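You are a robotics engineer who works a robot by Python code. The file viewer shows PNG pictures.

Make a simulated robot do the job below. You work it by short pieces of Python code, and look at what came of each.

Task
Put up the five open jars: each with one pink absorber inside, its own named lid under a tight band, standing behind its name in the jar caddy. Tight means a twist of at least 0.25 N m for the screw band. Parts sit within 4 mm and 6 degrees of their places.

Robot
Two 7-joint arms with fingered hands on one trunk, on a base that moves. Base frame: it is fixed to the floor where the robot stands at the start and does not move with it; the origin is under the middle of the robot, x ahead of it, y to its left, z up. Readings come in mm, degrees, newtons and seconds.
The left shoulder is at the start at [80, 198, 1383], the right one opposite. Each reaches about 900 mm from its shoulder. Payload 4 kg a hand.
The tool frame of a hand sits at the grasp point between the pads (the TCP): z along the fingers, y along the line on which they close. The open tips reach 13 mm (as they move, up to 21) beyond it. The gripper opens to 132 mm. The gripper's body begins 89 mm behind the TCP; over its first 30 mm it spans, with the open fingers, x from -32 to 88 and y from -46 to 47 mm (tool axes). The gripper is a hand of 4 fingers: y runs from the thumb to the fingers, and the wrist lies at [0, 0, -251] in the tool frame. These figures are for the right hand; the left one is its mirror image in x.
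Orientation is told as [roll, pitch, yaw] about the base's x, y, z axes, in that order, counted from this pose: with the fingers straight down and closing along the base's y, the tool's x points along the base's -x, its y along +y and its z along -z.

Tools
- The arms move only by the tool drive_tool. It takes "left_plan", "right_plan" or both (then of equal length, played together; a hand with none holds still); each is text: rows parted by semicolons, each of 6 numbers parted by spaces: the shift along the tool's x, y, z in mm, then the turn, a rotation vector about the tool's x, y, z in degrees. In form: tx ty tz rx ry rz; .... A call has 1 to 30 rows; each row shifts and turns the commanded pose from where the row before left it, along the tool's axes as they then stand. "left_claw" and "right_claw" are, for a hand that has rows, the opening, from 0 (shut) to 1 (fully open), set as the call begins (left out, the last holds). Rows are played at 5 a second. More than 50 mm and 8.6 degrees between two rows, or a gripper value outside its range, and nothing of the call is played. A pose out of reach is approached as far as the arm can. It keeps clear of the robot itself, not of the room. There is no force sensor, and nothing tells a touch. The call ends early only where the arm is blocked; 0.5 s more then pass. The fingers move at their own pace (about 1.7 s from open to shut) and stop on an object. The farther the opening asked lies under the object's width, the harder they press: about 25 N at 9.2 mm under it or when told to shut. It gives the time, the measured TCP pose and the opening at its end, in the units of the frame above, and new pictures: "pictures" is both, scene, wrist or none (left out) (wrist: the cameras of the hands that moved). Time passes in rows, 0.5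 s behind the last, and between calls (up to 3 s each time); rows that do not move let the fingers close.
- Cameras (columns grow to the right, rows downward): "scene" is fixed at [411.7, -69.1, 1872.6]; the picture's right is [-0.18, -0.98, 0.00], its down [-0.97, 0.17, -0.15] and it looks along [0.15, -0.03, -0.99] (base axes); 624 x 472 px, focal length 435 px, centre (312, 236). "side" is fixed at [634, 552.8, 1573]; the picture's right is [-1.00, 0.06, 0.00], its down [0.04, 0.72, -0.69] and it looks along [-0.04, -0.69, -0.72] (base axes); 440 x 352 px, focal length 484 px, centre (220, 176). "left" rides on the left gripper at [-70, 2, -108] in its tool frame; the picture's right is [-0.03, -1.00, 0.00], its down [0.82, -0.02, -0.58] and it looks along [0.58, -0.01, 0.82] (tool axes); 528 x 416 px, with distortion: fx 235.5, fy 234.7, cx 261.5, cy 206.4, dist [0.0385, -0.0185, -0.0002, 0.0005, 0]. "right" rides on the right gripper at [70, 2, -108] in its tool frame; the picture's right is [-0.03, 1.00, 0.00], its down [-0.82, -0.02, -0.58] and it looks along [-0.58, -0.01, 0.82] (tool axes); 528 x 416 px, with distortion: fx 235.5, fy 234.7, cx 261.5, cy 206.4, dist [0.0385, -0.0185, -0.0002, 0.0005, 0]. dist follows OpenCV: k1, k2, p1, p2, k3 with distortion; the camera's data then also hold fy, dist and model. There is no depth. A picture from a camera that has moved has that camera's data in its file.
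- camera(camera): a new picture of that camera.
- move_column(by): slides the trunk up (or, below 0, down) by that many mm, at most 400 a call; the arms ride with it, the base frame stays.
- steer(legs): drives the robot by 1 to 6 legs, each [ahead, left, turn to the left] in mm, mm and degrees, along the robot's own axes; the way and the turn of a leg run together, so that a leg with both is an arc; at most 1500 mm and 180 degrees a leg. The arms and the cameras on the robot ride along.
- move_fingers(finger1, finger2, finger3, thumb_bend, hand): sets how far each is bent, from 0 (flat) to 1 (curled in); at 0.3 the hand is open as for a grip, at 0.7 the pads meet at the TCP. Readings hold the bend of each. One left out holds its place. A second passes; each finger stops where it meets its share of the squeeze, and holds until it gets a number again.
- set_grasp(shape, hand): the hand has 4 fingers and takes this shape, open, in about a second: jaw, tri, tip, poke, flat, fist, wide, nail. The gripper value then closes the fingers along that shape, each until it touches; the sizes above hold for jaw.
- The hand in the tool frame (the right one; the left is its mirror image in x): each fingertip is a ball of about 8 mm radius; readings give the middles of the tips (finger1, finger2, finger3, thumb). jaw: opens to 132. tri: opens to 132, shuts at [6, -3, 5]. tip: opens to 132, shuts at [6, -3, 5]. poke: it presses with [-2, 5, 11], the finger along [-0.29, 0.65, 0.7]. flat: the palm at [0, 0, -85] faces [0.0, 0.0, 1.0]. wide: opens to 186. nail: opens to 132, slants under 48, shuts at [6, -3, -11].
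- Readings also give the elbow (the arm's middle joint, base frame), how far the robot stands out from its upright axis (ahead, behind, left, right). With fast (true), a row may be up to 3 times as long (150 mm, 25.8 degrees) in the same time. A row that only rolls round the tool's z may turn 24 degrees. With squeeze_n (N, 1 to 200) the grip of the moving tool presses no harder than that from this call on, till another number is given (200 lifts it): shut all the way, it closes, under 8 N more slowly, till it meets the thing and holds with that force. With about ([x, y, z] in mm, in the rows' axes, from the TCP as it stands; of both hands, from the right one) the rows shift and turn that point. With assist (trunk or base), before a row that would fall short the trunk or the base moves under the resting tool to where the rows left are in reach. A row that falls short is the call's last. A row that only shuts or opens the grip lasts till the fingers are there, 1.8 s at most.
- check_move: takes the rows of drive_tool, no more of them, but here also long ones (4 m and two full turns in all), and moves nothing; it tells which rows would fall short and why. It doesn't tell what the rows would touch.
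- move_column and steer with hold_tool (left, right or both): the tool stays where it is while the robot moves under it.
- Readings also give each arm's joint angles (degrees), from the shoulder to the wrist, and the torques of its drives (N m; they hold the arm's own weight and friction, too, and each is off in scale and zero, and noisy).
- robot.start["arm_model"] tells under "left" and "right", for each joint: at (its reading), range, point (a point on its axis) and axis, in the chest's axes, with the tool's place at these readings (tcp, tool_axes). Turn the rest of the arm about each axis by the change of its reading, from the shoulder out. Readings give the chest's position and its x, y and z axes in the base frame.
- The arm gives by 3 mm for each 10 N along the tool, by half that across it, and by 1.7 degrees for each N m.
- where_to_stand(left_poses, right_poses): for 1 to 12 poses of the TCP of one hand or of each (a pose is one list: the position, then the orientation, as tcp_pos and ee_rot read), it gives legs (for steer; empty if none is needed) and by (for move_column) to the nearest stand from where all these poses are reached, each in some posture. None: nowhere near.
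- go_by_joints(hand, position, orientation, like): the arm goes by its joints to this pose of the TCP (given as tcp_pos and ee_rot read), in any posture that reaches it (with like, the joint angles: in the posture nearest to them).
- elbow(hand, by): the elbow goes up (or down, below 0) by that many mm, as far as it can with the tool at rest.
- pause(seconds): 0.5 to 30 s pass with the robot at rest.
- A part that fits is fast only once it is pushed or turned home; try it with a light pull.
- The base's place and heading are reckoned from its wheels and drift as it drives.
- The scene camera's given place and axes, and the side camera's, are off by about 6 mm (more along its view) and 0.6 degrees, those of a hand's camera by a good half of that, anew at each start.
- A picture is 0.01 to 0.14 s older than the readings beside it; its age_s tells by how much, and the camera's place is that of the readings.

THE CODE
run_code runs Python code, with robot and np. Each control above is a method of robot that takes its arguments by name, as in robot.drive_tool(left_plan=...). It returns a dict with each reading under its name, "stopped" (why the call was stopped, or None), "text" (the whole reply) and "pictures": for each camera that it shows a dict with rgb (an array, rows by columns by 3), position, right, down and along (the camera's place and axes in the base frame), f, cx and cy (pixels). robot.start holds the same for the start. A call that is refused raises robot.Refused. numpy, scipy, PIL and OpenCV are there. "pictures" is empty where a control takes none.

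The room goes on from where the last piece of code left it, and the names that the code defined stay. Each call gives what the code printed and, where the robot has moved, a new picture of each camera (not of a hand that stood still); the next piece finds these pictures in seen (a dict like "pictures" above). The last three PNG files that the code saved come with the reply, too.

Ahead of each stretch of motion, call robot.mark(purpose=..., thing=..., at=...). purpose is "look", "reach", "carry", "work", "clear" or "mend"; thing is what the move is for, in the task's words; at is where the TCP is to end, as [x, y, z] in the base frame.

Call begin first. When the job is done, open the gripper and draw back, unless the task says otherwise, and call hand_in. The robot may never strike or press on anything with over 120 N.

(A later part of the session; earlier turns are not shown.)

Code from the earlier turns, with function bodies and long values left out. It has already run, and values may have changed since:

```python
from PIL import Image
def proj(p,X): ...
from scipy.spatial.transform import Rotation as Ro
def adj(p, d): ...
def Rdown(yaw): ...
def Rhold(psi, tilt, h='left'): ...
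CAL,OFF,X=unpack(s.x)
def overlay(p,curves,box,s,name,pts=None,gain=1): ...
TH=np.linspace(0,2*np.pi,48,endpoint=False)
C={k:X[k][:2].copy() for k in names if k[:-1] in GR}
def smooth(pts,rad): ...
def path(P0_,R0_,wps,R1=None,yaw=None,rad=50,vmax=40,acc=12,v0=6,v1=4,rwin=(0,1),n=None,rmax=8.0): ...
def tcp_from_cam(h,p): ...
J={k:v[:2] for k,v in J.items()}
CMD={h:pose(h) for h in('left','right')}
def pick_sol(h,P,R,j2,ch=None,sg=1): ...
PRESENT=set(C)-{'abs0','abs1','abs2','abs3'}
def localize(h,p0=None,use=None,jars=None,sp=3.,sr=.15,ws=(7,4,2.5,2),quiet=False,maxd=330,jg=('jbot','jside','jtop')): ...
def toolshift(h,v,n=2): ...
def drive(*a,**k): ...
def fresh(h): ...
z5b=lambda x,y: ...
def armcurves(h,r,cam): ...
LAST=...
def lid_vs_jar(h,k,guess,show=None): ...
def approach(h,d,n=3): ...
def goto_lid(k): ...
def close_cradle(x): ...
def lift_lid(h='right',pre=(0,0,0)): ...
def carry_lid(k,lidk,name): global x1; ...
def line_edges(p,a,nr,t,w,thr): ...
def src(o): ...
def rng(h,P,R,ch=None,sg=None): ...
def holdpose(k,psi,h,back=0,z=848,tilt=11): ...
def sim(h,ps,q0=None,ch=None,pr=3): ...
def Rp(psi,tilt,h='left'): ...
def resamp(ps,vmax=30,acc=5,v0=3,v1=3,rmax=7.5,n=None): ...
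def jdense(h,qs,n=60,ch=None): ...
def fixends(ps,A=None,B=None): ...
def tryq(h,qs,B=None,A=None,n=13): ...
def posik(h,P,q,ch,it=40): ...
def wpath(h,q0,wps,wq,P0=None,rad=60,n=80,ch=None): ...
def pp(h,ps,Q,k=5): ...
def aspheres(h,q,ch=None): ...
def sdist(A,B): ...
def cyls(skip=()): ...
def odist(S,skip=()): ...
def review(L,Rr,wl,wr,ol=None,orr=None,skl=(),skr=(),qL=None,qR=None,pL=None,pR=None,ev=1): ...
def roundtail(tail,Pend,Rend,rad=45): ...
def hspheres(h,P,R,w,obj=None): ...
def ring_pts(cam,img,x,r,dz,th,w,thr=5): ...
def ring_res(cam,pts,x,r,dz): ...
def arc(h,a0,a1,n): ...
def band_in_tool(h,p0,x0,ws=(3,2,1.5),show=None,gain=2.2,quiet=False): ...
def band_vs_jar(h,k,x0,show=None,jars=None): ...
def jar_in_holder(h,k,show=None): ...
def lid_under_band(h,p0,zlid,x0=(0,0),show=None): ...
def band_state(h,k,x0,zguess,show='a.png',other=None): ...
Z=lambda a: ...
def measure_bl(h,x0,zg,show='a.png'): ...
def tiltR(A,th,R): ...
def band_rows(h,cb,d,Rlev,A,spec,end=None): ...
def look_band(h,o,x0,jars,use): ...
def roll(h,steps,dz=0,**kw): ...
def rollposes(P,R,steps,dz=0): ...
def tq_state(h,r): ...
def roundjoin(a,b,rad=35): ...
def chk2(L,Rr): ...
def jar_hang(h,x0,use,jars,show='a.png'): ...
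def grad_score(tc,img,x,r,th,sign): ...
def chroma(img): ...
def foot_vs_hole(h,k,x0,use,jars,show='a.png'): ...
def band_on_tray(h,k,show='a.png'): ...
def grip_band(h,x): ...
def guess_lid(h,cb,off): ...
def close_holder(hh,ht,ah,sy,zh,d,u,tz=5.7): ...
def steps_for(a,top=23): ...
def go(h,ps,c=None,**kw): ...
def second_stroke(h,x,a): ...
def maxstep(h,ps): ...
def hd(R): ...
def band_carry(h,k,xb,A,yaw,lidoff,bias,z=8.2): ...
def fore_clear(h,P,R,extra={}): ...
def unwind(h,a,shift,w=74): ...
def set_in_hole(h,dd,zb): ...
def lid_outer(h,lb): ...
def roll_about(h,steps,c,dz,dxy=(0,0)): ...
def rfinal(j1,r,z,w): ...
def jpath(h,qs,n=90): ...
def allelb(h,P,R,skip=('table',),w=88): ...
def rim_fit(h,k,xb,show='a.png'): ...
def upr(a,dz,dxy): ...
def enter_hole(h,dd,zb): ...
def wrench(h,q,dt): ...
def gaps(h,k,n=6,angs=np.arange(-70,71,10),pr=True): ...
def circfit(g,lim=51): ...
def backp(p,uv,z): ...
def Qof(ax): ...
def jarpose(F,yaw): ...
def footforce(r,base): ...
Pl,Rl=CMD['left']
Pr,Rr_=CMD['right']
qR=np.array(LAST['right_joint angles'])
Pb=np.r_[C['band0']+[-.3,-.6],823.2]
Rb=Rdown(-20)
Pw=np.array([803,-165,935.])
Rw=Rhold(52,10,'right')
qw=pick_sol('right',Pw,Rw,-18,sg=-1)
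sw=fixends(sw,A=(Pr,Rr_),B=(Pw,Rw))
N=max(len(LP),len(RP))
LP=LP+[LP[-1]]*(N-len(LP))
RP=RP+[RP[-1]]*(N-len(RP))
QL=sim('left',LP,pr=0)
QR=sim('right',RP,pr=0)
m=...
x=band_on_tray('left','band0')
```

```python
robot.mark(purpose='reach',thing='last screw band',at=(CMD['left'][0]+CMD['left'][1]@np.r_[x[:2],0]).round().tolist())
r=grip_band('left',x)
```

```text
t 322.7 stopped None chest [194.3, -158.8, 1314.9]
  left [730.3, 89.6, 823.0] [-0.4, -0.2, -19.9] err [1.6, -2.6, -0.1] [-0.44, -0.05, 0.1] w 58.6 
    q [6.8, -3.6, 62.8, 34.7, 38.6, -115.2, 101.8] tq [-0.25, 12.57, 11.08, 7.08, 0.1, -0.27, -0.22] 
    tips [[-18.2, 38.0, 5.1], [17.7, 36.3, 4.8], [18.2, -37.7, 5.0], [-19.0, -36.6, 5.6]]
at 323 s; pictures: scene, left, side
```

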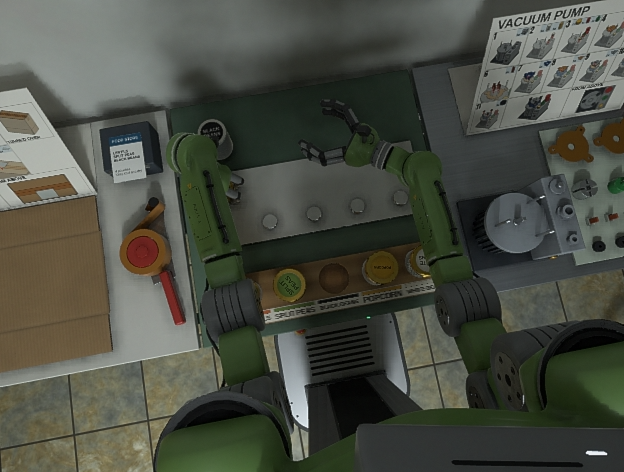

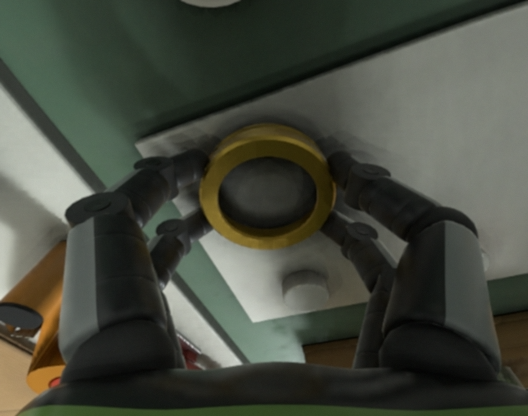

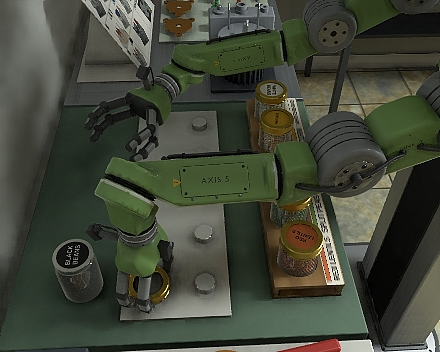

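```python
xl=band_in_tool('left',fresh('left'),[0.3,0,-2,0,0])
PRESENT.discard('band0')
for yaw in (36,40,43):
    LP,cb,u,Rlev,hov=band_carry('left','K',xl,140,yaw,[0,0],np.array([0.,1.,.8]),z=8.5)
    print(yaw,len(LP),hov.round(1)); rng('left',*LP[-1],sg=-1); rng('left',np.r_[J['K'],904],Rlev,sg=-1); print(sim('left',LP,pr=0)[-1].round())
```

```text
left band [ 0.51 -0.37 -3.1  -0.74 -0.33] res 0.091 [30, 26, 15]
36 13 [846.3  77.4 919.7]
    -1 [[6, 26, 52, 20, 42, -114, 158], [6, 27, 60, 4, 38, -105, 153], [6, 41, 3, 66, 55, -134, 171]]
    -1 [[4, 36, 40, 18, 38, -115, 160], [4, 37, 47, 5, 34, -108, 157], [4, 56, -18, 66, 49, -132, 171]]
[   6.   26.   55.   14.   41. -110.  156.]
40 14 [846.3  77.4 919.7]
    -1 [[6, 26, 52, 20, 42, -114, 162], [6, 27, 60, 4, 38, -105, 157], [6, 41, 3, 66, 55, -134, 175]]
    -1 [[4, 36, 40, 18, 38, -115, 164], [4, 37, 47, 5, 34, -108, 161], [4, 56, -18, 66, 49, -132, 175]]
[   6.   26.   56.   13.   41. -110.  160.]
43 14 [846.3  77.5 919.7]
    -1 [[6, 26, 52, 20, 42, -114, 165], [6, 27, 61, 4, 38, -105, 160], [6, 41, 3, 66, 55, -134, 178]]
    -1 [[4, 36, 40, 18, 38, -115, 167], [4, 37, 47, 5, 34, -108, 164], [4, 56, -18, 66, 49, -132, 178]]
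[   6.   26.   56.   13.   41. -110.  163.]
at 323 s; pictures: none, as the robot has not moved
```

```python
LP,cb,u,Rlev,hov=band_carry('left','K',xl,140,40,[0,0],np.array([.3,0.,1.]),z=8.7)
Pr,Rr_=CMD['right']; Ph_,Rh_=holdpose('K',53,'right',0,847,12); Ph_=Ph_+[2,.7,0]; zh_=Rh_[:,2].copy(); zh_[2]=0; zh_/=np.linalg.norm(zh_)
RP=path(Pr,Rr_,[Ph_-zh_*105+[0,0,30],Ph_],R1=Rh_,rwin=(0,.7),vmax=24,acc=5,rad=50,v0=4,v1=2.5); print(len(LP),len(RP))
RP=[(Pr,Rr_)]*2+RP; N=max(len(LP),len(RP)); LP=LP+[LP[-1]]*(N-len(LP)); RP=RP+[RP[-1]]*(N-len(RP))
_=review(LP,RP,59,88,ol='band',skl=('table',),ev=1)
for i in(-1,-4,-6,-8,-10): print(allelb('right',*RP[i]))
print(maxstep('left',LP),maxstep('right',RP)); chk2(LP,RP)
```

```text
14 15
0 L [729, 92, 830] [7, -4, 64, 35, 39, -116, 102] ('tray', 6) | R [803, -165, 935] [1, -22, 70, 31, 102, -60, 10] ('cW', 50) | LR 154
1 L [729, 92, 842] [7, -5, 66, 35, 40, -118, 103] ('tray', 18) | R [803, -165, 935] [1, -22, 70, 31, 102, -60, 10] ('cW', 50) | LR 151
2 L [729, 92, 859] [7, -6, 69, 36, 42, -120, 104] ('tray', 35) | R [802, -159, 933] [0, -22, 69, 31, 102, -59, 9] ('cW', 48) | LR 142
3 L [729, 92, 882] [7, -7, 72, 36, 45, -124, 106] ('K', 49) | R [801, -148, 929] [-2, -22, 69, 31, 102, -57, 9] ('cW', 46) | LR 130
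4 L [732, 92, 902] [8, -7, 76, 34, 46, -126, 113] ('K', 46) | R [799, -133, 923] [-4, -22, 68, 31, 102, -55, 7] ('cW', 43) | LR 110
5 L [741, 91, 918] [8, -5, 78, 31, 47, -127, 121] ('K', 38) | R [797, -114, 916] [-7, -21, 67, 31, 102, -51, 5] ('cW', 39) | LR 90
6 L [754, 89, 930] [7, -1, 78, 28, 48, -127, 129] ('K', 31) | R [794, -92, 908] [-11, -19, 65, 30, 102, -48, 3] ('cW', 36) | LR 77
7 L [772, 87, 935] [7, 4, 75, 24, 47, -125, 136] ('K', 23) | R [791, -69, 900] [-14, -18, 63, 30, 103, -44, 1] ('cY', 32) | LR 60
8 L [790, 85, 935] [7, 9, 72, 21, 46, -122, 142] ('K', 20) | R [789, -47, 891] [-17, -15, 60, 29, 103, -40, -1] ('cY', 26) | LR 49
9 L [808, 83, 935] [7, 14, 68, 18, 44, -119, 149] ('K', 19) | R [790, -25, 883] [-20, -11, 56, 28, 105, -37, -4] ('cY', 20) | LR 50
10 L [826, 81, 935] [6, 20, 63, 15, 43, -116, 155] ('K', 17) | R [796, -3, 875] [-23, -6, 51, 27, 107, -35, -7] ('cY', 17) | LR 47
11 L [841, 79, 933] [6, 25, 59, 13, 42, -113, 160] ('K', 13) | R [806, 17, 868] [-25, 1, 45, 25, 109, -33, -10] ('cY', 18) | LR 45
12 L [846, 78, 924] [6, 26, 56, 13, 41, -111, 160] ('K', 4) | R [819, 35, 862] [-26, 9, 36, 24, 113, -32, -15] ('K', 22) | LR 34
13 L [846, 78, 920] [6, 26, 56, 14, 41, -110, 160] ('K', 0) | R [830, 50, 856] [-27, 17, 27, 23, 117, -31, -19] ('K', 12) | LR 24
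14 L [846, 78, 920] [6, 26, 56, 14, 41, -110, 160] ('K', 0) | R [839, 62, 852] [-28, 24, 19, 22, 122, -31, -24] ('K', 8) | LR 26
15 L [846, 78, 920] [6, 26, 56, 14, 41, -110, 160] ('K', 0) | R [845, 69, 849] [-28, 30, 12, 21, 125, -32, -28] ('K', 8) | LR 26
16 L [846, 78, 920] [6, 26, 56, 14, 41, -110, 160] ('K', 0) | R [848, 73, 848] [-29, 34, 7, 21, 128, -32, -30] ('K', 8) | LR 27
(-28, [(34, 10, 16, ('tray', 44)), (34, 12, 11, ('tray', 44)), (36, 13, 7, ('tray', 44)), (59, -15, 2, ('tray', 44))])
(-27, [(17, 28, 21, ('cY', 32)), (17, 34, 10, ('cY', 46)), (18, 36, 5, ('tray', 52)), (21, 8, 41, ('cY', 11))])
(-24, [(0, 48, 19, ('cY', 23)), (1, 54, 8, ('cY', 34)), (2, 34, 37, ('cY', 7)), (13, 5, 61, ('cY', -9))])
(-20, [(-11, 61, 21, ('cY', 27)), (-11, 67, 10, ('cY', 35)), (-9, 47, 38, ('cY', 11)), (2, 14, 67, ('cY', -11))])
(-13, [(-18, 70, 17, ('cY', 42)), (-17, 63, 29, ('cY', 33)), (-13, 47, 46, ('cY', 17)), (1, 10, 76, ('cW', -6))])
(np.float64(23.0), np.float64(7.69)) (np.float64(23.8), np.float64(0.28))
17 1 ['every row is in reach']
at 323 s; pictures: scene, side
```

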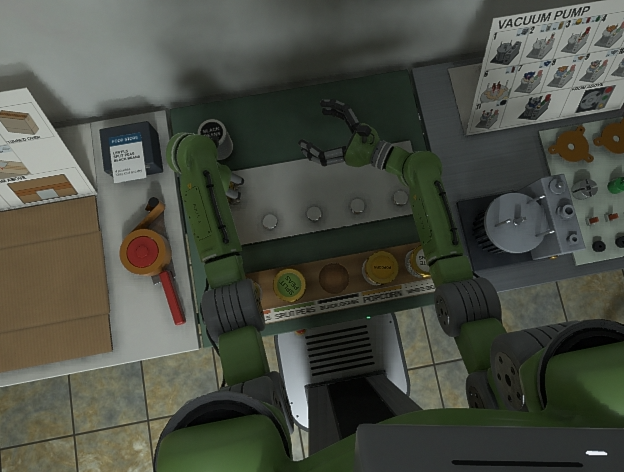

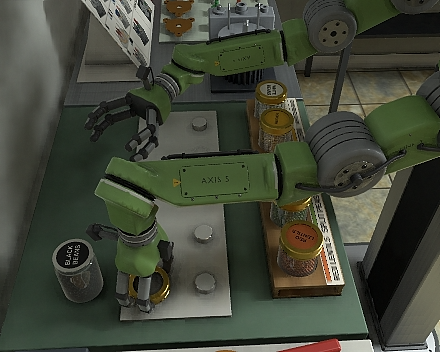

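```python
Pm=Ph_-zh_*100+[0,0,42]; S=smooth([Pr,Pm,Ph_],50); s=np.r_[0,np.cumsum(np.linalg.norm(np.diff(S,axis=0),axis=1))]
dense=[]
for t in np.linspace(0,1,60):
    dense.append((np.array([np.interp(t*s[-1],s,S[:,j]) for j in range(3)]),Rhold(52+min(1,t/.7),np.interp(t,[0,.4,.7,1],[10,15,15,12]),'right')))
dense=fixends(dense,A=(Pr,Rr_),B=(Ph_,Rh_))
LP,cb,u,Rlev,hov=band_carry('left','K',xl,140,40,[0,0],np.array([.3,0.,1.]),z=8.7)
RP=[(Pr,Rr_)]*2+resamp(dense,vmax=24,acc=5,v0=4,v1=2.5); N=max(len(LP),len(RP)); LP=LP+[LP[-1]]*(N-len(LP)); RP=RP+[RP[-1]]*(N-len(RP))
_=review(LP,RP,59,88,ol='band',skl=('table',),ev=1)
QL=sim('left',LP,pr=0); QR=sim('right',RP,pr=0)
m=min(sdist(np.r_[hspheres('left',*LP[i],59,'band'),aspheres('left',QL[i])],np.r_[hspheres('right',*RP[i],88),aspheres('right',QR[i])]) for i in range(N))
m2=min(odist(aspheres('right',q))[1] for q in QR); print(m,m2)
assert m>15 and m2>28
robot.mark(purpose='carry',thing='last screw band to the black beans jar',at=hov.round().tolist())
r=drive(LP,RP)
```

```text
0 L [729, 92, 830] [7, -4, 64, 35, 39, -116, 102] ('tray', 6) | R [803, -165, 935] [1, -22, 70, 31, 102, -60, 10] ('cW', 50) | LR 154
1 L [729, 92, 842] [7, -5, 66, 35, 40, -118, 103] ('tray', 18) | R [803, -165, 935] [1, -22, 70, 31, 102, -60, 10] ('cW', 50) | LR 151
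2 L [729, 92, 859] [7, -6, 69, 36, 42, -120, 104] ('tray', 35) | R [802, -159, 933] [0, -22, 70, 31, 102, -59, 10] ('cW', 49) | LR 142
3 L [729, 92, 882] [7, -7, 72, 36, 45, -124, 106] ('K', 49) | R [801, -148, 930] [-2, -22, 70, 31, 101, -57, 10] ('cW', 49) | LR 130
4 L [732, 92, 902] [8, -7, 76, 34, 46, -126, 113] ('K', 46) | R [800, -133, 926] [-4, -22, 70, 31, 99, -54, 9] ('cW', 48) | LR 109
5 L [741, 91, 918] [8, -5, 78, 31, 47, -127, 121] ('K', 38) | R [798, -113, 920] [-8, -22, 69, 30, 98, -51, 9] ('cW', 48) | LR 88
6 L [754, 89, 930] [7, -1, 78, 28, 48, -127, 129] ('K', 31) | R [796, -90, 914] [-11, -21, 69, 29, 96, -47, 9] ('cW', 49) | LR 73
7 L [772, 87, 935] [7, 4, 75, 24, 47, -125, 136] ('K', 23) | R [793, -67, 907] [-15, -19, 68, 28, 94, -43, 9] ('cY', 49) | LR 54
8 L [790, 85, 935] [7, 9, 72, 21, 46, -122, 142] ('K', 20) | R [791, -44, 901] [-18, -17, 66, 27, 93, -39, 8] ('cY', 44) | LR 42
9 L [808, 83, 935] [7, 14, 68, 18, 44, -119, 149] ('K', 19) | R [793, -22, 893] [-21, -13, 63, 26, 94, -36, 6] ('cY', 39) | LR 42
10 L [826, 81, 935] [6, 20, 63, 15, 43, -116, 155] ('K', 17) | R [798, -1, 885] [-23, -8, 57, 25, 96, -33, 3] ('cY', 34) | LR 38
11 L [841, 79, 933] [6, 25, 59, 13, 42, -113, 160] ('K', 13) | R [808, 19, 876] [-25, -1, 50, 24, 99, -31, -1] ('cY', 32) | LR 38
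12 L [846, 78, 924] [6, 26, 56, 13, 41, -111, 160] ('K', 4) | R [820, 37, 867] [-26, 8, 39, 24, 105, -30, -7] ('K', 21) | LR 28
13 L [846, 78, 920] [6, 26, 56, 14, 41, -110, 160] ('K', 0) | R [831, 51, 859] [-27, 16, 28, 25, 111, -30, -14] ('K', 12) | LR 21
14 L [846, 78, 920] [6, 26, 56, 14, 41, -110, 160] ('K', 0) | R [839, 62, 854] [-28, 24, 18, 25, 117, -30, -20] ('K', 8) | LR 24
15 L [846, 78, 920] [6, 26, 56, 14, 41, -110, 160] ('K', 0) | R [845, 69, 850] [-28, 30, 10, 25, 123, -31, -25] ('K', 8) | LR 26
16 L [846, 78, 920] [6, 26, 56, 14, 41, -110, 160] ('K', 0) | R [848, 73, 848] [-29, 34, 5, 24, 126, -31, -28] ('K', 8) | LR 27
21.06437558616215 32
t 327.2 stopped None chest [197.3, -157.4, 1316.8]
  left [846.0, 78.5, 918.8] [-7.0, -1.2, 40.1] err [0.0, 0.1, -0.9] [-0.09, -0.06, 0.02] w 50.3 
    q [6.3, 25.0, 58.4, 11.4, 40.3, -109.1, 159.1] tq [-0.04, 17.95, 10.64, 6.97, 0.14, -0.05, -0.22] 
    tips [[-18.7, 33.3, 5.1], [18.1, 33.2, 4.9], [18.5, -33.4, 5.1], [-19.2, -32.8, 4.7]]
  right [848.7, 71.6, 849.0] [-0.2, 77.6, -127.1] err [1.2, -1.2, 1.0] [-0.29, 0.27, 0.1] w 85.6 
    q [-28.6, 32.3, 10.2, 20.1, 126.6, -31.9, -28.9] tq [0.25, 11.75, 9.44, 7.97, 0.34, -0.55, 0.01] 
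    tips [[17.9, 52.3, 5.8], [-18.4, 51.9, 5.6], [-17.7, -52.3, 5.2], [18.9, -52.3, 5.1]]
at 327 s; pictures: scene, right, left, side
```

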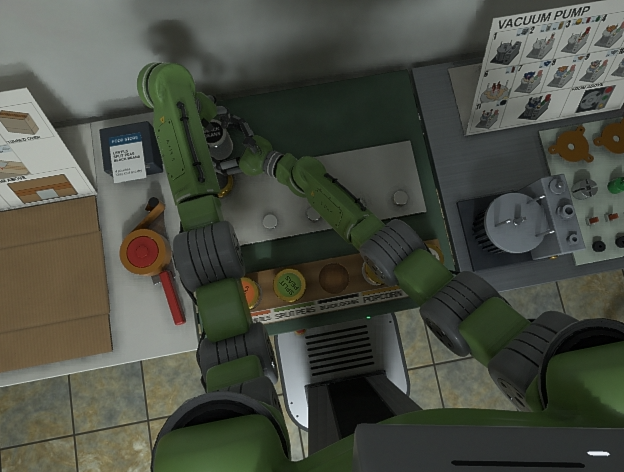

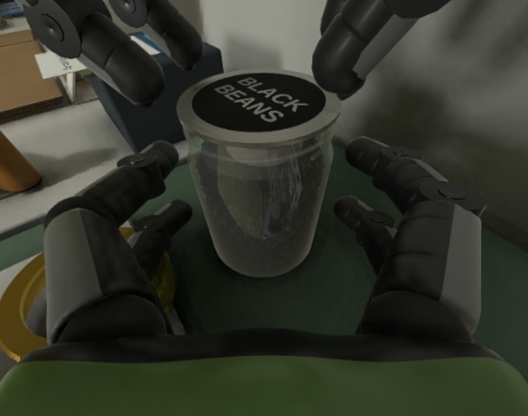

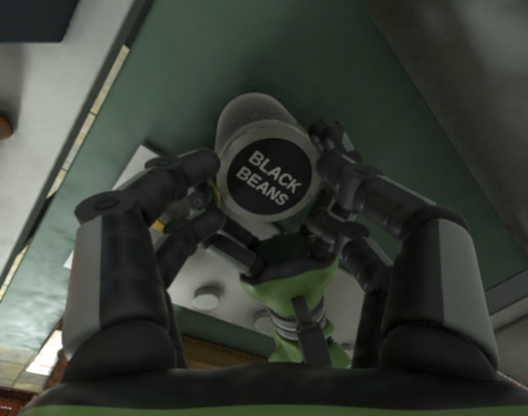

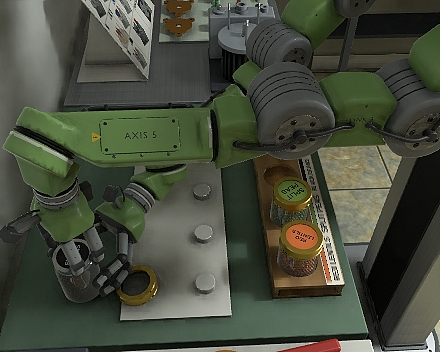

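```python
def avg(c,n=8): return np.mean([fresh(c)['rgb'].astype(float) for _ in range(n)],0)
iS=avg('side'); iR=avg('right'); iL=avg('left'); iC=avg('scene')
Image.fromarray(np.clip(iS*2,0,255).astype(np.uint8)).crop((40,220,200,330)).resize((1440,990),Image.BICUBIC).save('a.png')
Image.fromarray(np.hstack([np.array(Image.fromarray(np.clip(iR*2.2,0,255).astype(np.uint8)).crop((0,190,200,390)).resize((800,800),Image.BICUBIC)),np.array(Image.fromarray(np.clip(iL*2.4,0,255).astype(np.uint8)).crop((110,130,250,270)).resize((800,800),Image.BICUBIC))])).save('b.png')
Image.fromarray(np.clip(iC*2,0,255).astype(np.uint8)).crop((180,110,290,240)).resize((880,1040),Image.BICUBIC).save('c.png')
```

```text
at 327 s; pictures: a.png, b.png, c.png
```

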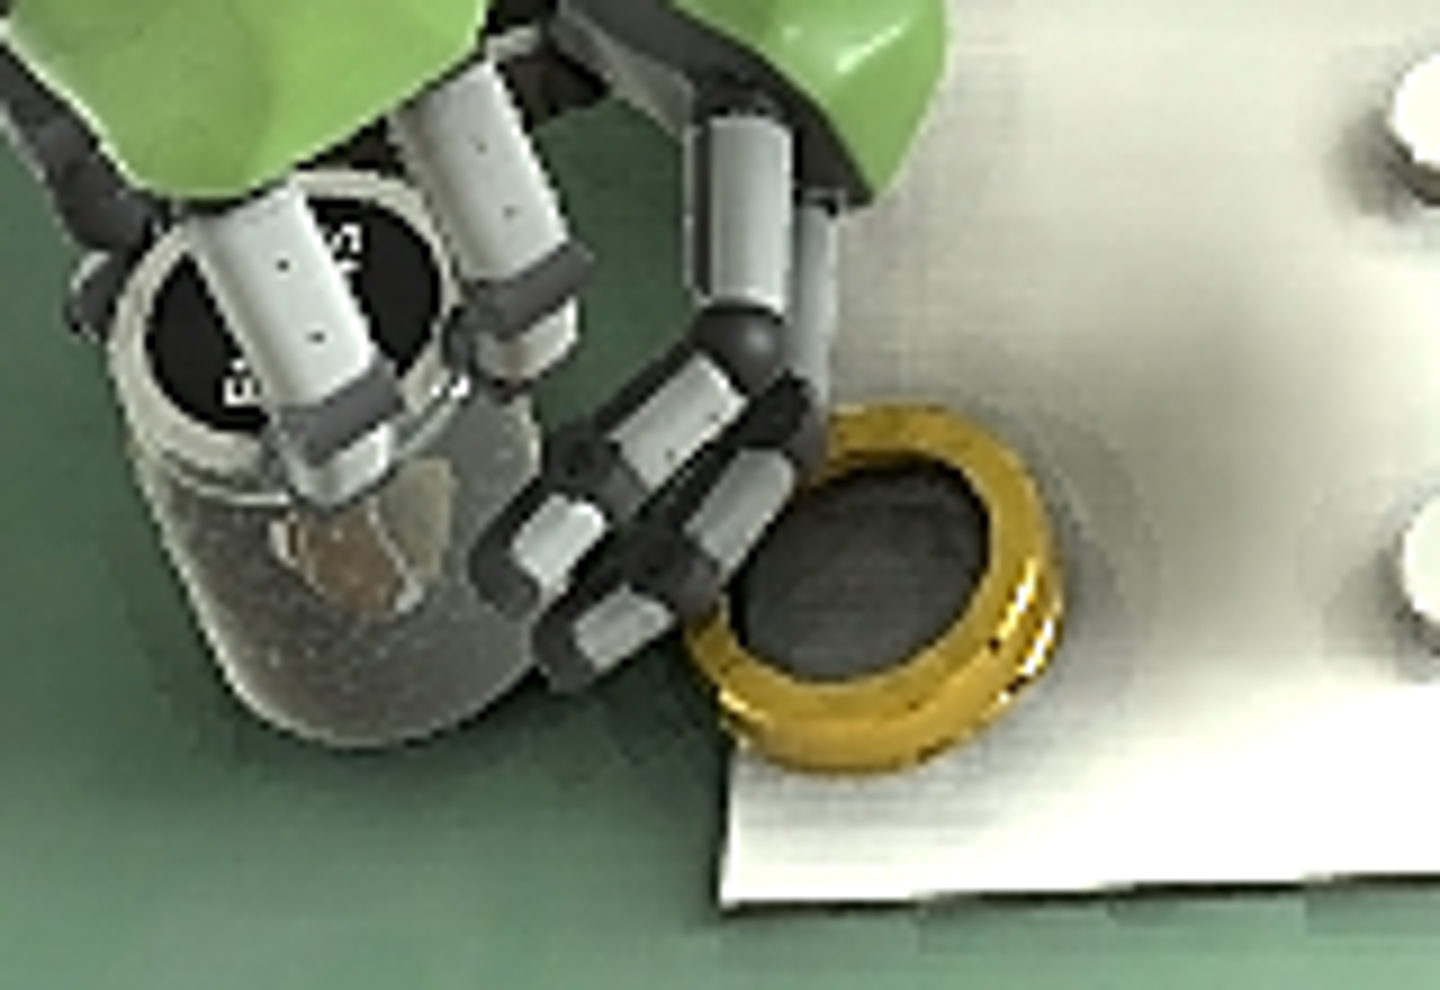

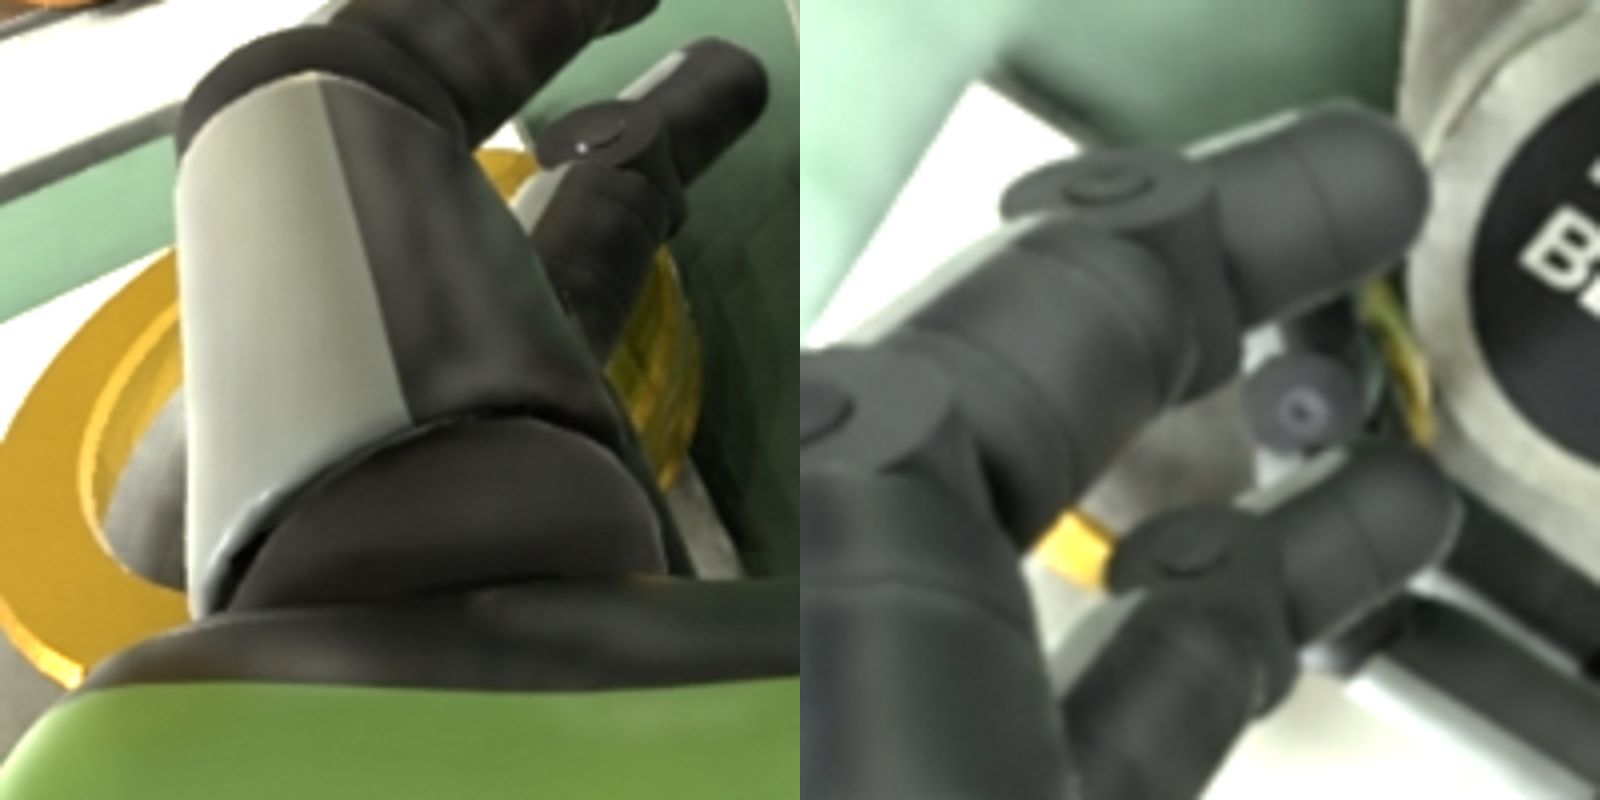

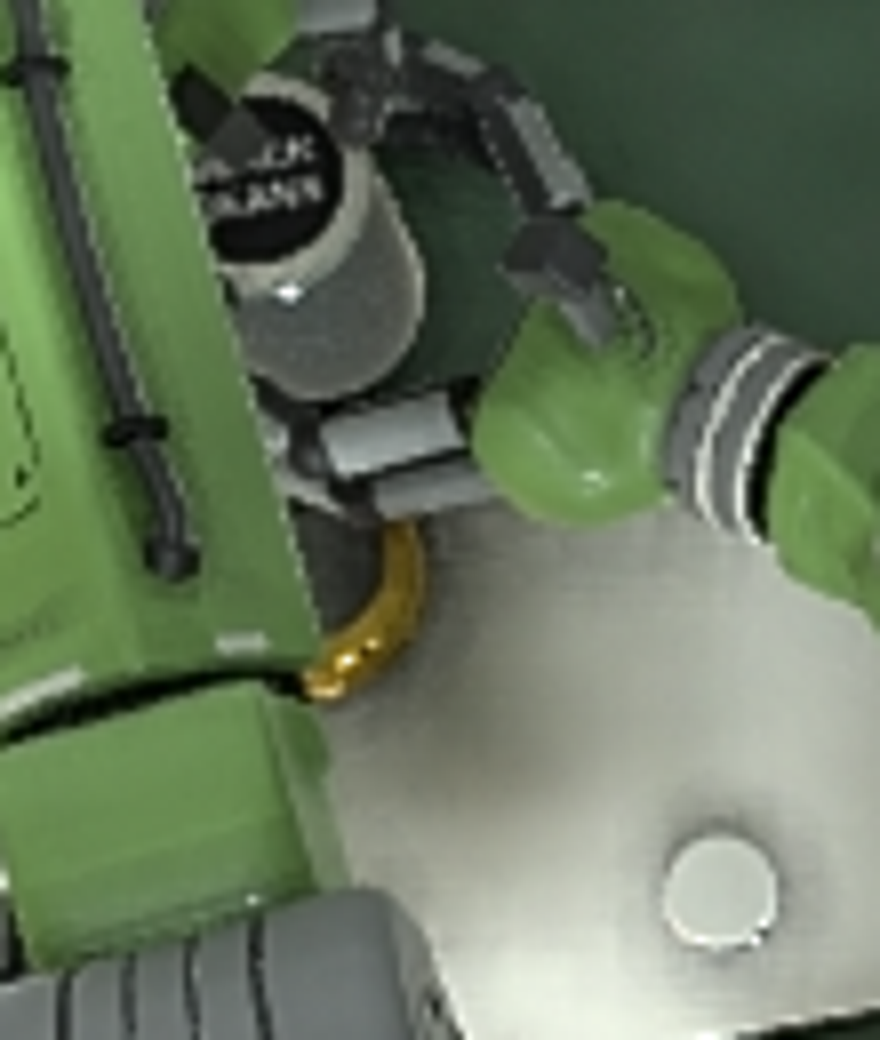

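```python
pS2=adj(fresh('side'),CAL['side']); pS2['rgb']=iS; pC=adj(fresh('scene'),CAL['scene']); pC['rgb']=iC
pR0=fresh('right'); TRr,pR,e_=localize('right',pR0,use=(),jars=('K',),jg=('jbot','jside'),sp=2.); pR['rgb']=iR
def px(box,s,pts): return np.array(pts,float)/s+np.array(box)-.5
obs=[(pS2,px((40,220),9,[(990,520),(975,600),(940,650),(880,680),(820,685),(765,668),(735,625),(935,460),(975,480),(870,452)]),26.64,0),
     (pS2,px((40,220),9,[(850,410),(920,403),(980,422),(1025,470),(688,630),(700,680)]),34.85,0),
     (pR,px((0,190),4,[(175,247),(100,300),(45,365),(5,440),(10,600),(80,680),(500,148)]),34.7,0),
     (pR,px((0,190),4,[(175,290),(125,345),(90,410),(80,470),(95,535),(135,575),(180,588)]),26.64,0),
     (pC,px((180,110),8,[(382,530),(383,570),(365,605),(325,635)]),26.64,0)]
def bres(x):
    Rx=Ro.from_rotvec(np.radians([x[3],x[4],0])); o=[]
    for p,uv,r_,dz in obs:
        th=np.linspace(0,2*np.pi,1440); U=proj(p,x[:3]+Rx.apply(np.c_[r_*np.cos(th),r_*np.sin(th),0*th+dz])); D=np.linalg.norm(U[None]-uv[:,None],axis=2).min(1)
        o.append(D*(1 if p is not pR else .35))
    return np.concatenate(o)
from scipy.optimize import minimize
for x0 in ([751,88,825,0,0],[755,88,824,0,8]):
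    s=minimize(lambda x:np.sum(bres(x)**2),x0,method='Nelder-Mead',options=dict(xatol=.02,fatol=.002,maxiter=3000,initial_simplex=np.array([x0]+[np.array(x0)+3*e for e in np.eye(5)],float))); print(s.x.round(1),round(s.fun,1),bres(s.x).round(1))
s0=minimize(lambda x:np.sum(bres(np.r_[x,825.2,0,0])**2),[751,88],method='Nelder-Mead'); print('flat',s0.x.round(1),round(s0.fun,1))
XB=s.x; Rx=Ro.from_rotvec(np.radians([XB[3],XB[4],0])); cur=[XB[:3]+Rx.apply(np.c_[r_*np.cos(TH),r_*np.sin(TH),0*TH+dz]) for r_,dz in((26.64,0),(34.8,0),(36.3,-17))]
overlay(pS2,cur,(100,250,180,320),12,'a.png',None,2); overlay(pR,cur,(0,190,200,390),4,'b.png',None,2.2)
```

```text
right true tcp [845.7  71.5 848.5] rot [  -1.13   77.56 -128.04] true-read [-1.92 -0.85  0.02  0.03  0.04  0.  ] true-cmd [-1.9 -1.4  0.5] sd [0.21 0.27 0.81]
    [('K', 'jbot', 22, 22), ('K', 'jside', 24, 24)]
[ 7.515e+02  9.120e+01  8.282e+02 -7.000e-01  6.800e+00] 10.0 [0.1 0.3 0.4 0.2 0.  0.2 0.4 0.7 0.3 0.9 0.2 0.7 1.  0.8 0.2 1.2 0.2 0.2
 0.1 0.3 0.6 1.3 0.2 0.6 0.4 0.  0.4 0.2 0.2 0.  0.3 0.4 0.8 0.8]
[ 7.515e+02  9.120e+01  8.282e+02 -7.000e-01  6.800e+00] 10.0 [0.1 0.3 0.4 0.2 0.  0.2 0.4 0.7 0.3 0.9 0.2 0.7 1.  0.8 0.2 1.2 0.2 0.2
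 0.1 0.3 0.6 1.3 0.2 0.6 0.4 0.  0.4 0.2 0.2 0.  0.3 0.4 0.8 0.8]
flat [749.   92.7] 79.6
at 327 s; pictures: a.png, b.png
```

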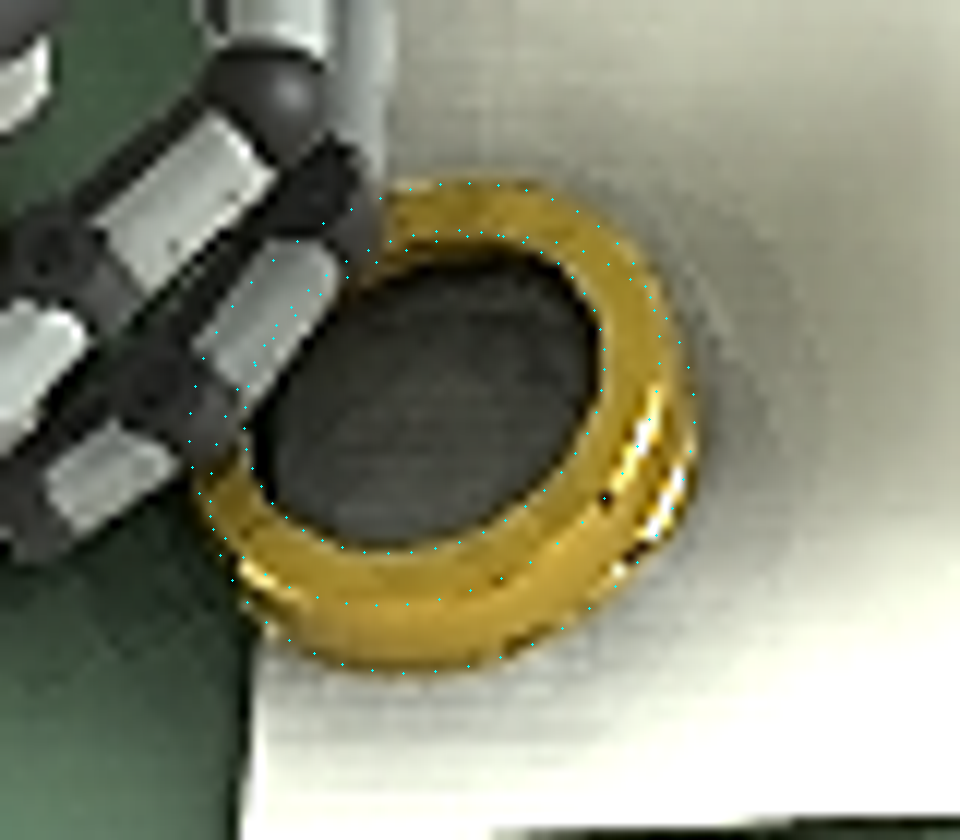

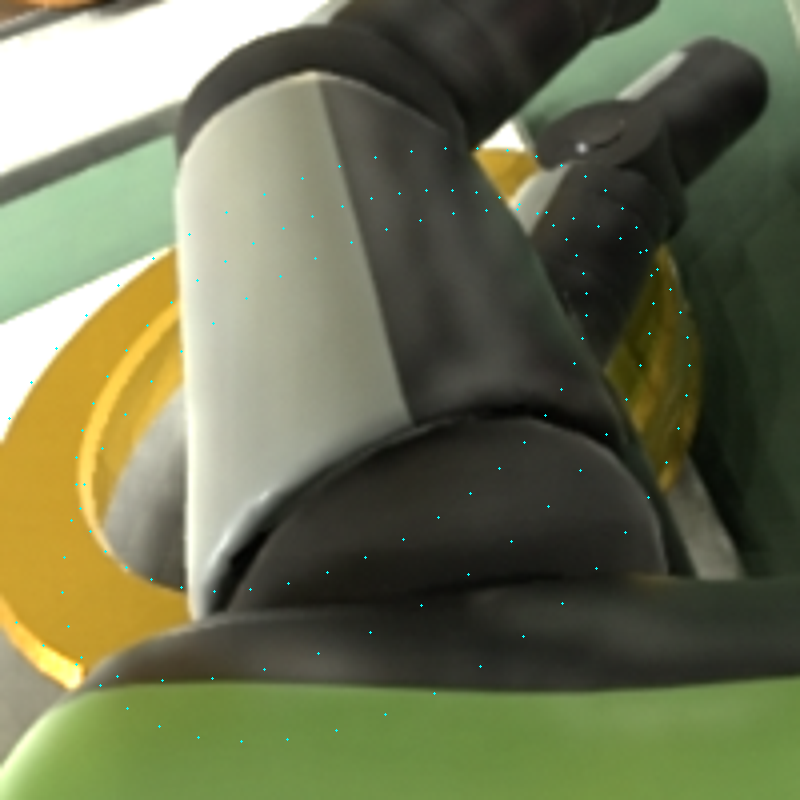

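```python
Pl,Rl=CMD['left']; Pr,Rr_=CMD['right']; ch=np.array(LAST['chest position'])
C['band0']=np.array([749.5,91.]); Pw2=np.array([797,-100,917.])
S=smooth([Pr,Pr+[0,0,9]-zh_*4,Ph_-zh_*100+[0,0,44],Pw2],[6,50]); s=np.r_[0,np.cumsum(np.linalg.norm(np.diff(S,axis=0),axis=1))]
dense=[(np.array([np.interp(t*s[-1],s,S[:,j]) for j in range(3)]),Rhold(53,np.interp(t,[0,.05,.35,.7,1],[12,12,15,15,13.5]),'right')) for t in np.linspace(0,1,120)]
RP=resamp(dense,vmax=27,acc=6,v0=3,v1=4)
Pb=np.r_[C['band0']+[-.6,1.],853]; Rb=Rdown(12)
LP=[(Pl,Rl)]+path(Pl,Rl,[Pl+[0,0,19],np.r_[Pb[:2],935],Pb],yaw=-28,R1=Rb,rwin=(.08,.7),vmax=22,acc=4,rad=[12,35],v0=3,v1=3)
N=max(len(LP),len(RP)); print(len(LP),len(RP)); LP=LP+[LP[-1]]*(N-len(LP)); RP=RP+[RP[-1]]*(N-len(RP))
_=review(LP,RP,81,88,skl=('table',),ev=1)
QL=sim('left',LP,pr=0); QR=sim('right',RP,pr=0)
m=min(sdist(np.r_[hspheres('left',*LP[i],81),aspheres('left',QL[i])],np.r_[hspheres('right',*RP[i],88),aspheres('right',QR[i])]) for i in range(N))
m2=min(odist(aspheres('right',q))[1] for q in QR); print(m,m2)
assert m>15 and m2>26
robot.mark(purpose='mend',thing='last screw band, slipped onto the tray',at=Pb.round().tolist())
r=drive(LP,RP,lc=81)
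```

```text
14 11
0 L [846, 78, 920] [6, 25, 58, 11, 40, -109, 159] ('K', 12) | R [846, 71, 853] [-29, 29, 15, 21, 125, -31, -27] ('K', 8) | LR 19
1 L [846, 78, 924] [6, 25, 59, 11, 40, -110, 160] ('K', 15) | R [840, 63, 860] [-28, 21, 25, 21, 119, -30, -21] ('K', 8) | LR 20
2 L [845, 79, 933] [6, 25, 60, 11, 41, -111, 160] ('K', 21) | R [830, 50, 866] [-27, 13, 36, 20, 112, -30, -15] ('K', 13) | LR 27
3 L [836, 80, 938] [6, 22, 64, 11, 42, -113, 159] ('K', 29) | R [817, 32, 874] [-26, 3, 49, 18, 105, -30, -8] ('K', 25) | LR 37
4 L [820, 82, 938] [6, 18, 68, 13, 43, -116, 156] ('K', 29) | R [803, 10, 883] [-24, -6, 60, 18, 101, -32, -3] ('cY', 42) | LR 45
5 L [801, 85, 937] [7, 12, 73, 14, 44, -118, 153] ('K', 27) | R [795, -14, 892] [-22, -13, 67, 19, 99, -35, 0] ('cY', 46) | LR 41
6 L [781, 88, 936] [7, 6, 78, 16, 45, -121, 149] ('K', 26) | R [792, -39, 900] [-18, -17, 72, 19, 98, -39, 2] ('cY', 52) | LR 33
7 L [761, 90, 930] [7, 1, 81, 19, 45, -123, 144] ('K', 29) | R [793, -63, 907] [-15, -20, 74, 20, 98, -43, 3] ('cY', 56) | LR 44
8 L [750, 92, 912] [7, -2, 80, 21, 44, -122, 138] ('K', 32) | R [795, -81, 912] [-12, -21, 75, 21, 99, -46, 4] ('cW', 59) | LR 55
9 L [749, 92, 893] [7, -2, 77, 22, 42, -120, 136] ('K', 34) | R [796, -93, 915] [-10, -22, 75, 21, 99, -48, 5] ('cW', 59) | LR 64
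10 L [749, 92, 878] [7, -1, 75, 22, 40, -117, 135] ('K', 34) | R [797, -100, 917] [-9, -22, 76, 21, 100, -49, 5] ('cW', 59) | LR 72
11 L [749, 92, 866] [7, -1, 73, 23, 39, -115, 134] ('K', 34) | R [797, -100, 917] [-9, -22, 76, 21, 100, -49, 5] ('cW', 59) | LR 75
12 L [749, 92, 858] [6, -1, 71, 23, 38, -114, 133] ('K', 33) | R [797, -100, 917] [-9, -22, 76, 21, 100, -49, 5] ('cW', 59) | LR 76
13 L [749, 92, 853] [6, 0, 70, 23, 37, -113, 133] ('tray', 32) | R [797, -100, 917] [-9, -22, 76, 21, 100, -49, 5] ('cW', 59) | LR 76
19.32249243116011 41
t 331.1 stopped None chest [195.2, -158.7, 1321.1]
  left [749.2, 91.3, 854.2] [-0.3, 0.0, 11.9] err [0.3, -0.7, 1.2] [-0.29, -0.06, -0.1] w 79.3 
    q [6.6, 0.1, 67.5, 26.2, 38.3, -114.7, 133.5] tq [0.28, 13.27, 10.92, 7.03, 0.05, -0.17, -0.23] 
    tips [[-17.9, 47.8, 5.1], [18.3, 47.6, 5.3], [17.9, -48.0, 5.2], [-18.7, -49.3, 4.7]]
  right [795.0, -99.0, 917.5] [0.8, 76.4, -126.1] err [-2.0, 1.0, 0.5] [-0.19, -0.09, 0.12] w 88.1 
    q [-9.5, -20.5, 66.7, 32.2, 95.7, -49.5, 10.0] tq [-0.16, 6.33, 10.57, 8.0, 0.51, 0.2, 0.07] 
    tips [[17.9, 52.3, 5.8], [-18.4, 51.9, 5.6], [-17.1, -51.4, 6.2], [18.9, -52.3, 5.1]]
at 331 s; pictures: scene, right, left, side
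```

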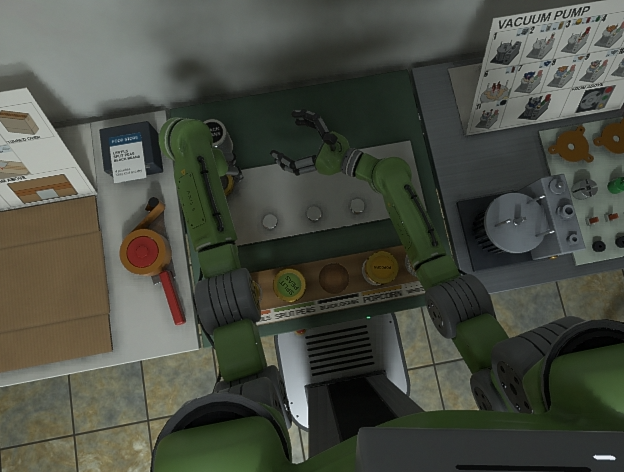

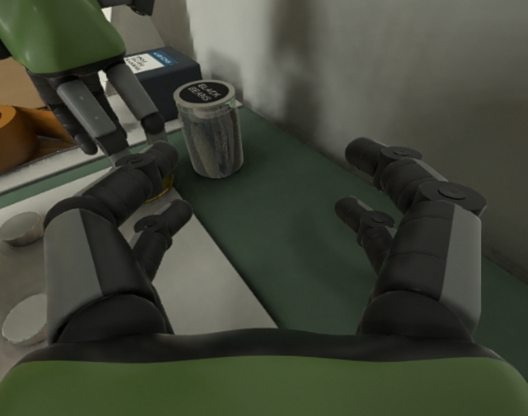

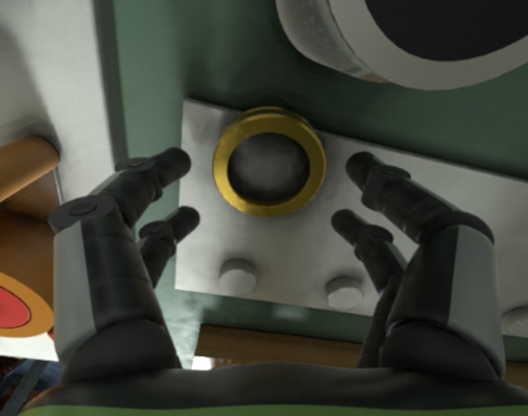

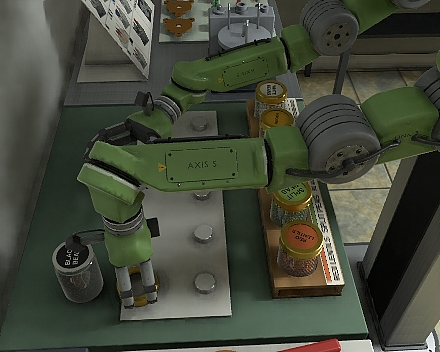

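```python
p0=fresh('left'); P_,Rm=tcp_from_cam('left',p0)
x=band_in_tool('left',p0,[0,-2,29,0,0],ws=(6,3,2,1.5),show='a.png')
print(P_.round(1),(P_+Rm@x[:3]).round(1))
```

```text
left band [-0.91 -1.67 28.57 -0.68 -0.03] res 0.123 [30, 26, 14]
[750.2  91.5 852.7] [751.6  90.  824.1]
at 331 s; pictures: a.png
```

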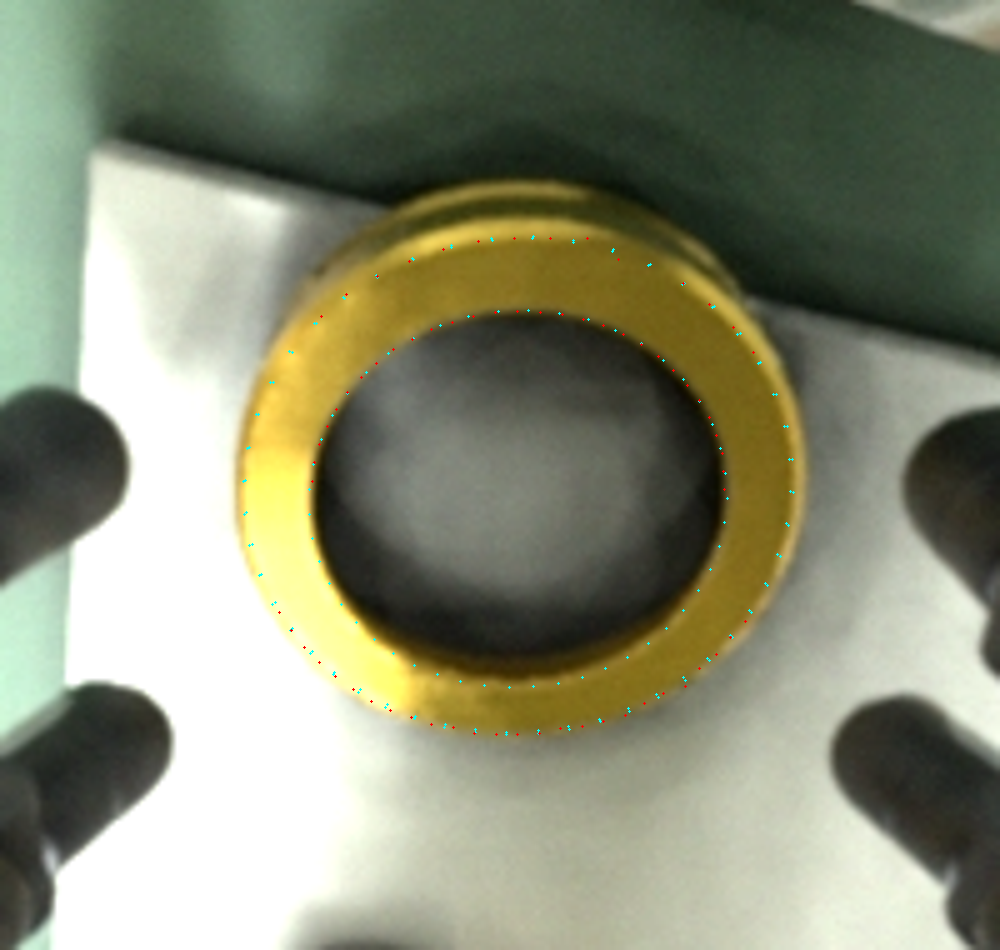

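```python
P,R=CMD['left']; dv=R@np.array([x[0]-.3,x[1],0])+[0,0,-30.7]
robot.mark(purpose='mend',thing='last screw band, slipped onto the tray',at=(P+dv).round().tolist())
r=go('left',[(P+dv*[a,a,b],R) for a,b in((.6,.22),(1,.56),(1,.85),(1,1))])
```

```text
t 332.4 stopped None chest [195.3, -158.7, 1321.1]
  left [751.1, 88.6, 823.1] [-0.3, 0.0, 11.9] err [0.7, -2.0, 0.8] [-0.29, -0.06, -0.1] w 79.3 
    q [6.3, 1.9, 62.2, 25.8, 35.5, -109.3, 130.8] tq [-0.21, 13.39, 11.13, 7.44, 0.0, -0.16, -0.25] 
    tips [[-17.9, 47.8, 5.1], [18.3, 47.6, 5.3], [17.9, -48.0, 5.2], [-18.7, -49.3, 4.7]]
at 332 s; pictures: scene, left, side
```

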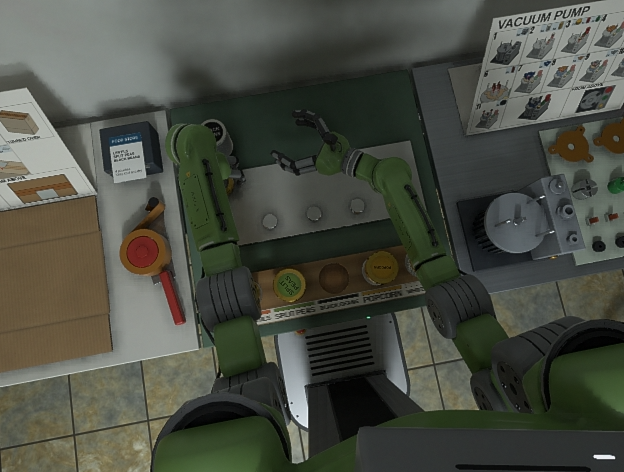

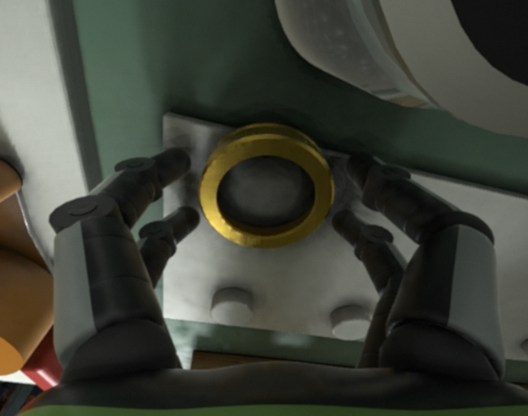

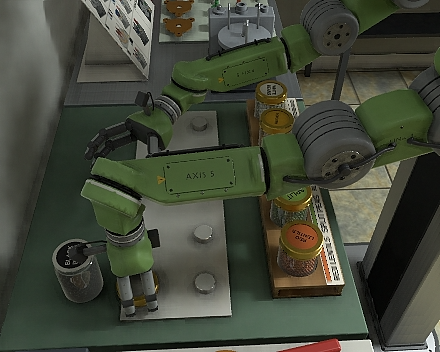

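```python
x=band_in_tool('left',fresh('left'),[.3,0,-2.2,0,0])
assert abs(x[0])<3 and abs(x[1])<3 and -4.5<x[2]<0
robot.mark(purpose='mend',thing='last screw band, slipped onto the tray',at=(CMD['left'][0]+[0,0,22]).round().tolist())
ps_=toolshift('left',[x[0]*.8,x[1]*.95,np.clip(x[2]+2.3,-1,1)],2); ps_+=ps_[-1:]*3; P,R=ps_[-1]
r=drive(ps_,None,lc=50,squeeze_n=16)
r=go('left',[(P+[0,0,z],R) for z in(5,13,22)])
```

```text
left band [ 0.48  0.33 -1.87 -0.52 -0.09] res 0.086 [30, 26, 13]
t 334.6 stopped None chest [195.0, -158.8, 1321.1]
  left [750.3, 90.5, 821.9] [-0.2, 0.0, 11.9] err [0.3, -0.3, 0.0] [-0.2, -0.04, -0.1] w 58.6 
    q [6.4, 2.1, 61.9, 25.8, 35.2, -109.0, 130.7] tq [0.88, 13.24, 10.3, 6.59, -0.04, -0.02, -0.33] 
    tips [[-18.3, 38.1, 5.1], [18.1, 36.8, 5.7], [18.5, -36.7, 5.1], [-18.4, -37.8, 4.6]]
t 335.7 stopped None chest [195.0, -158.8, 1321.1]
  left [748.4, 89.7, 844.4] [-0.3, -0.1, 11.9] err [-1.6, -1.1, 0.5] [-0.27, -0.16, -0.1] w 58.5 
    q [6.5, 0.3, 66.4, 25.8, 37.3, -112.8, 132.5] tq [0.16, 13.66, 11.03, 6.49, 0.17, -0.22, -0.19] 
    tips [[-18.3, 38.1, 5.1], [18.1, 36.8, 5.7], [18.5, -36.7, 5.1], [-18.4, -37.8, 4.6]]
at 336 s; pictures: scene, left, side
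```

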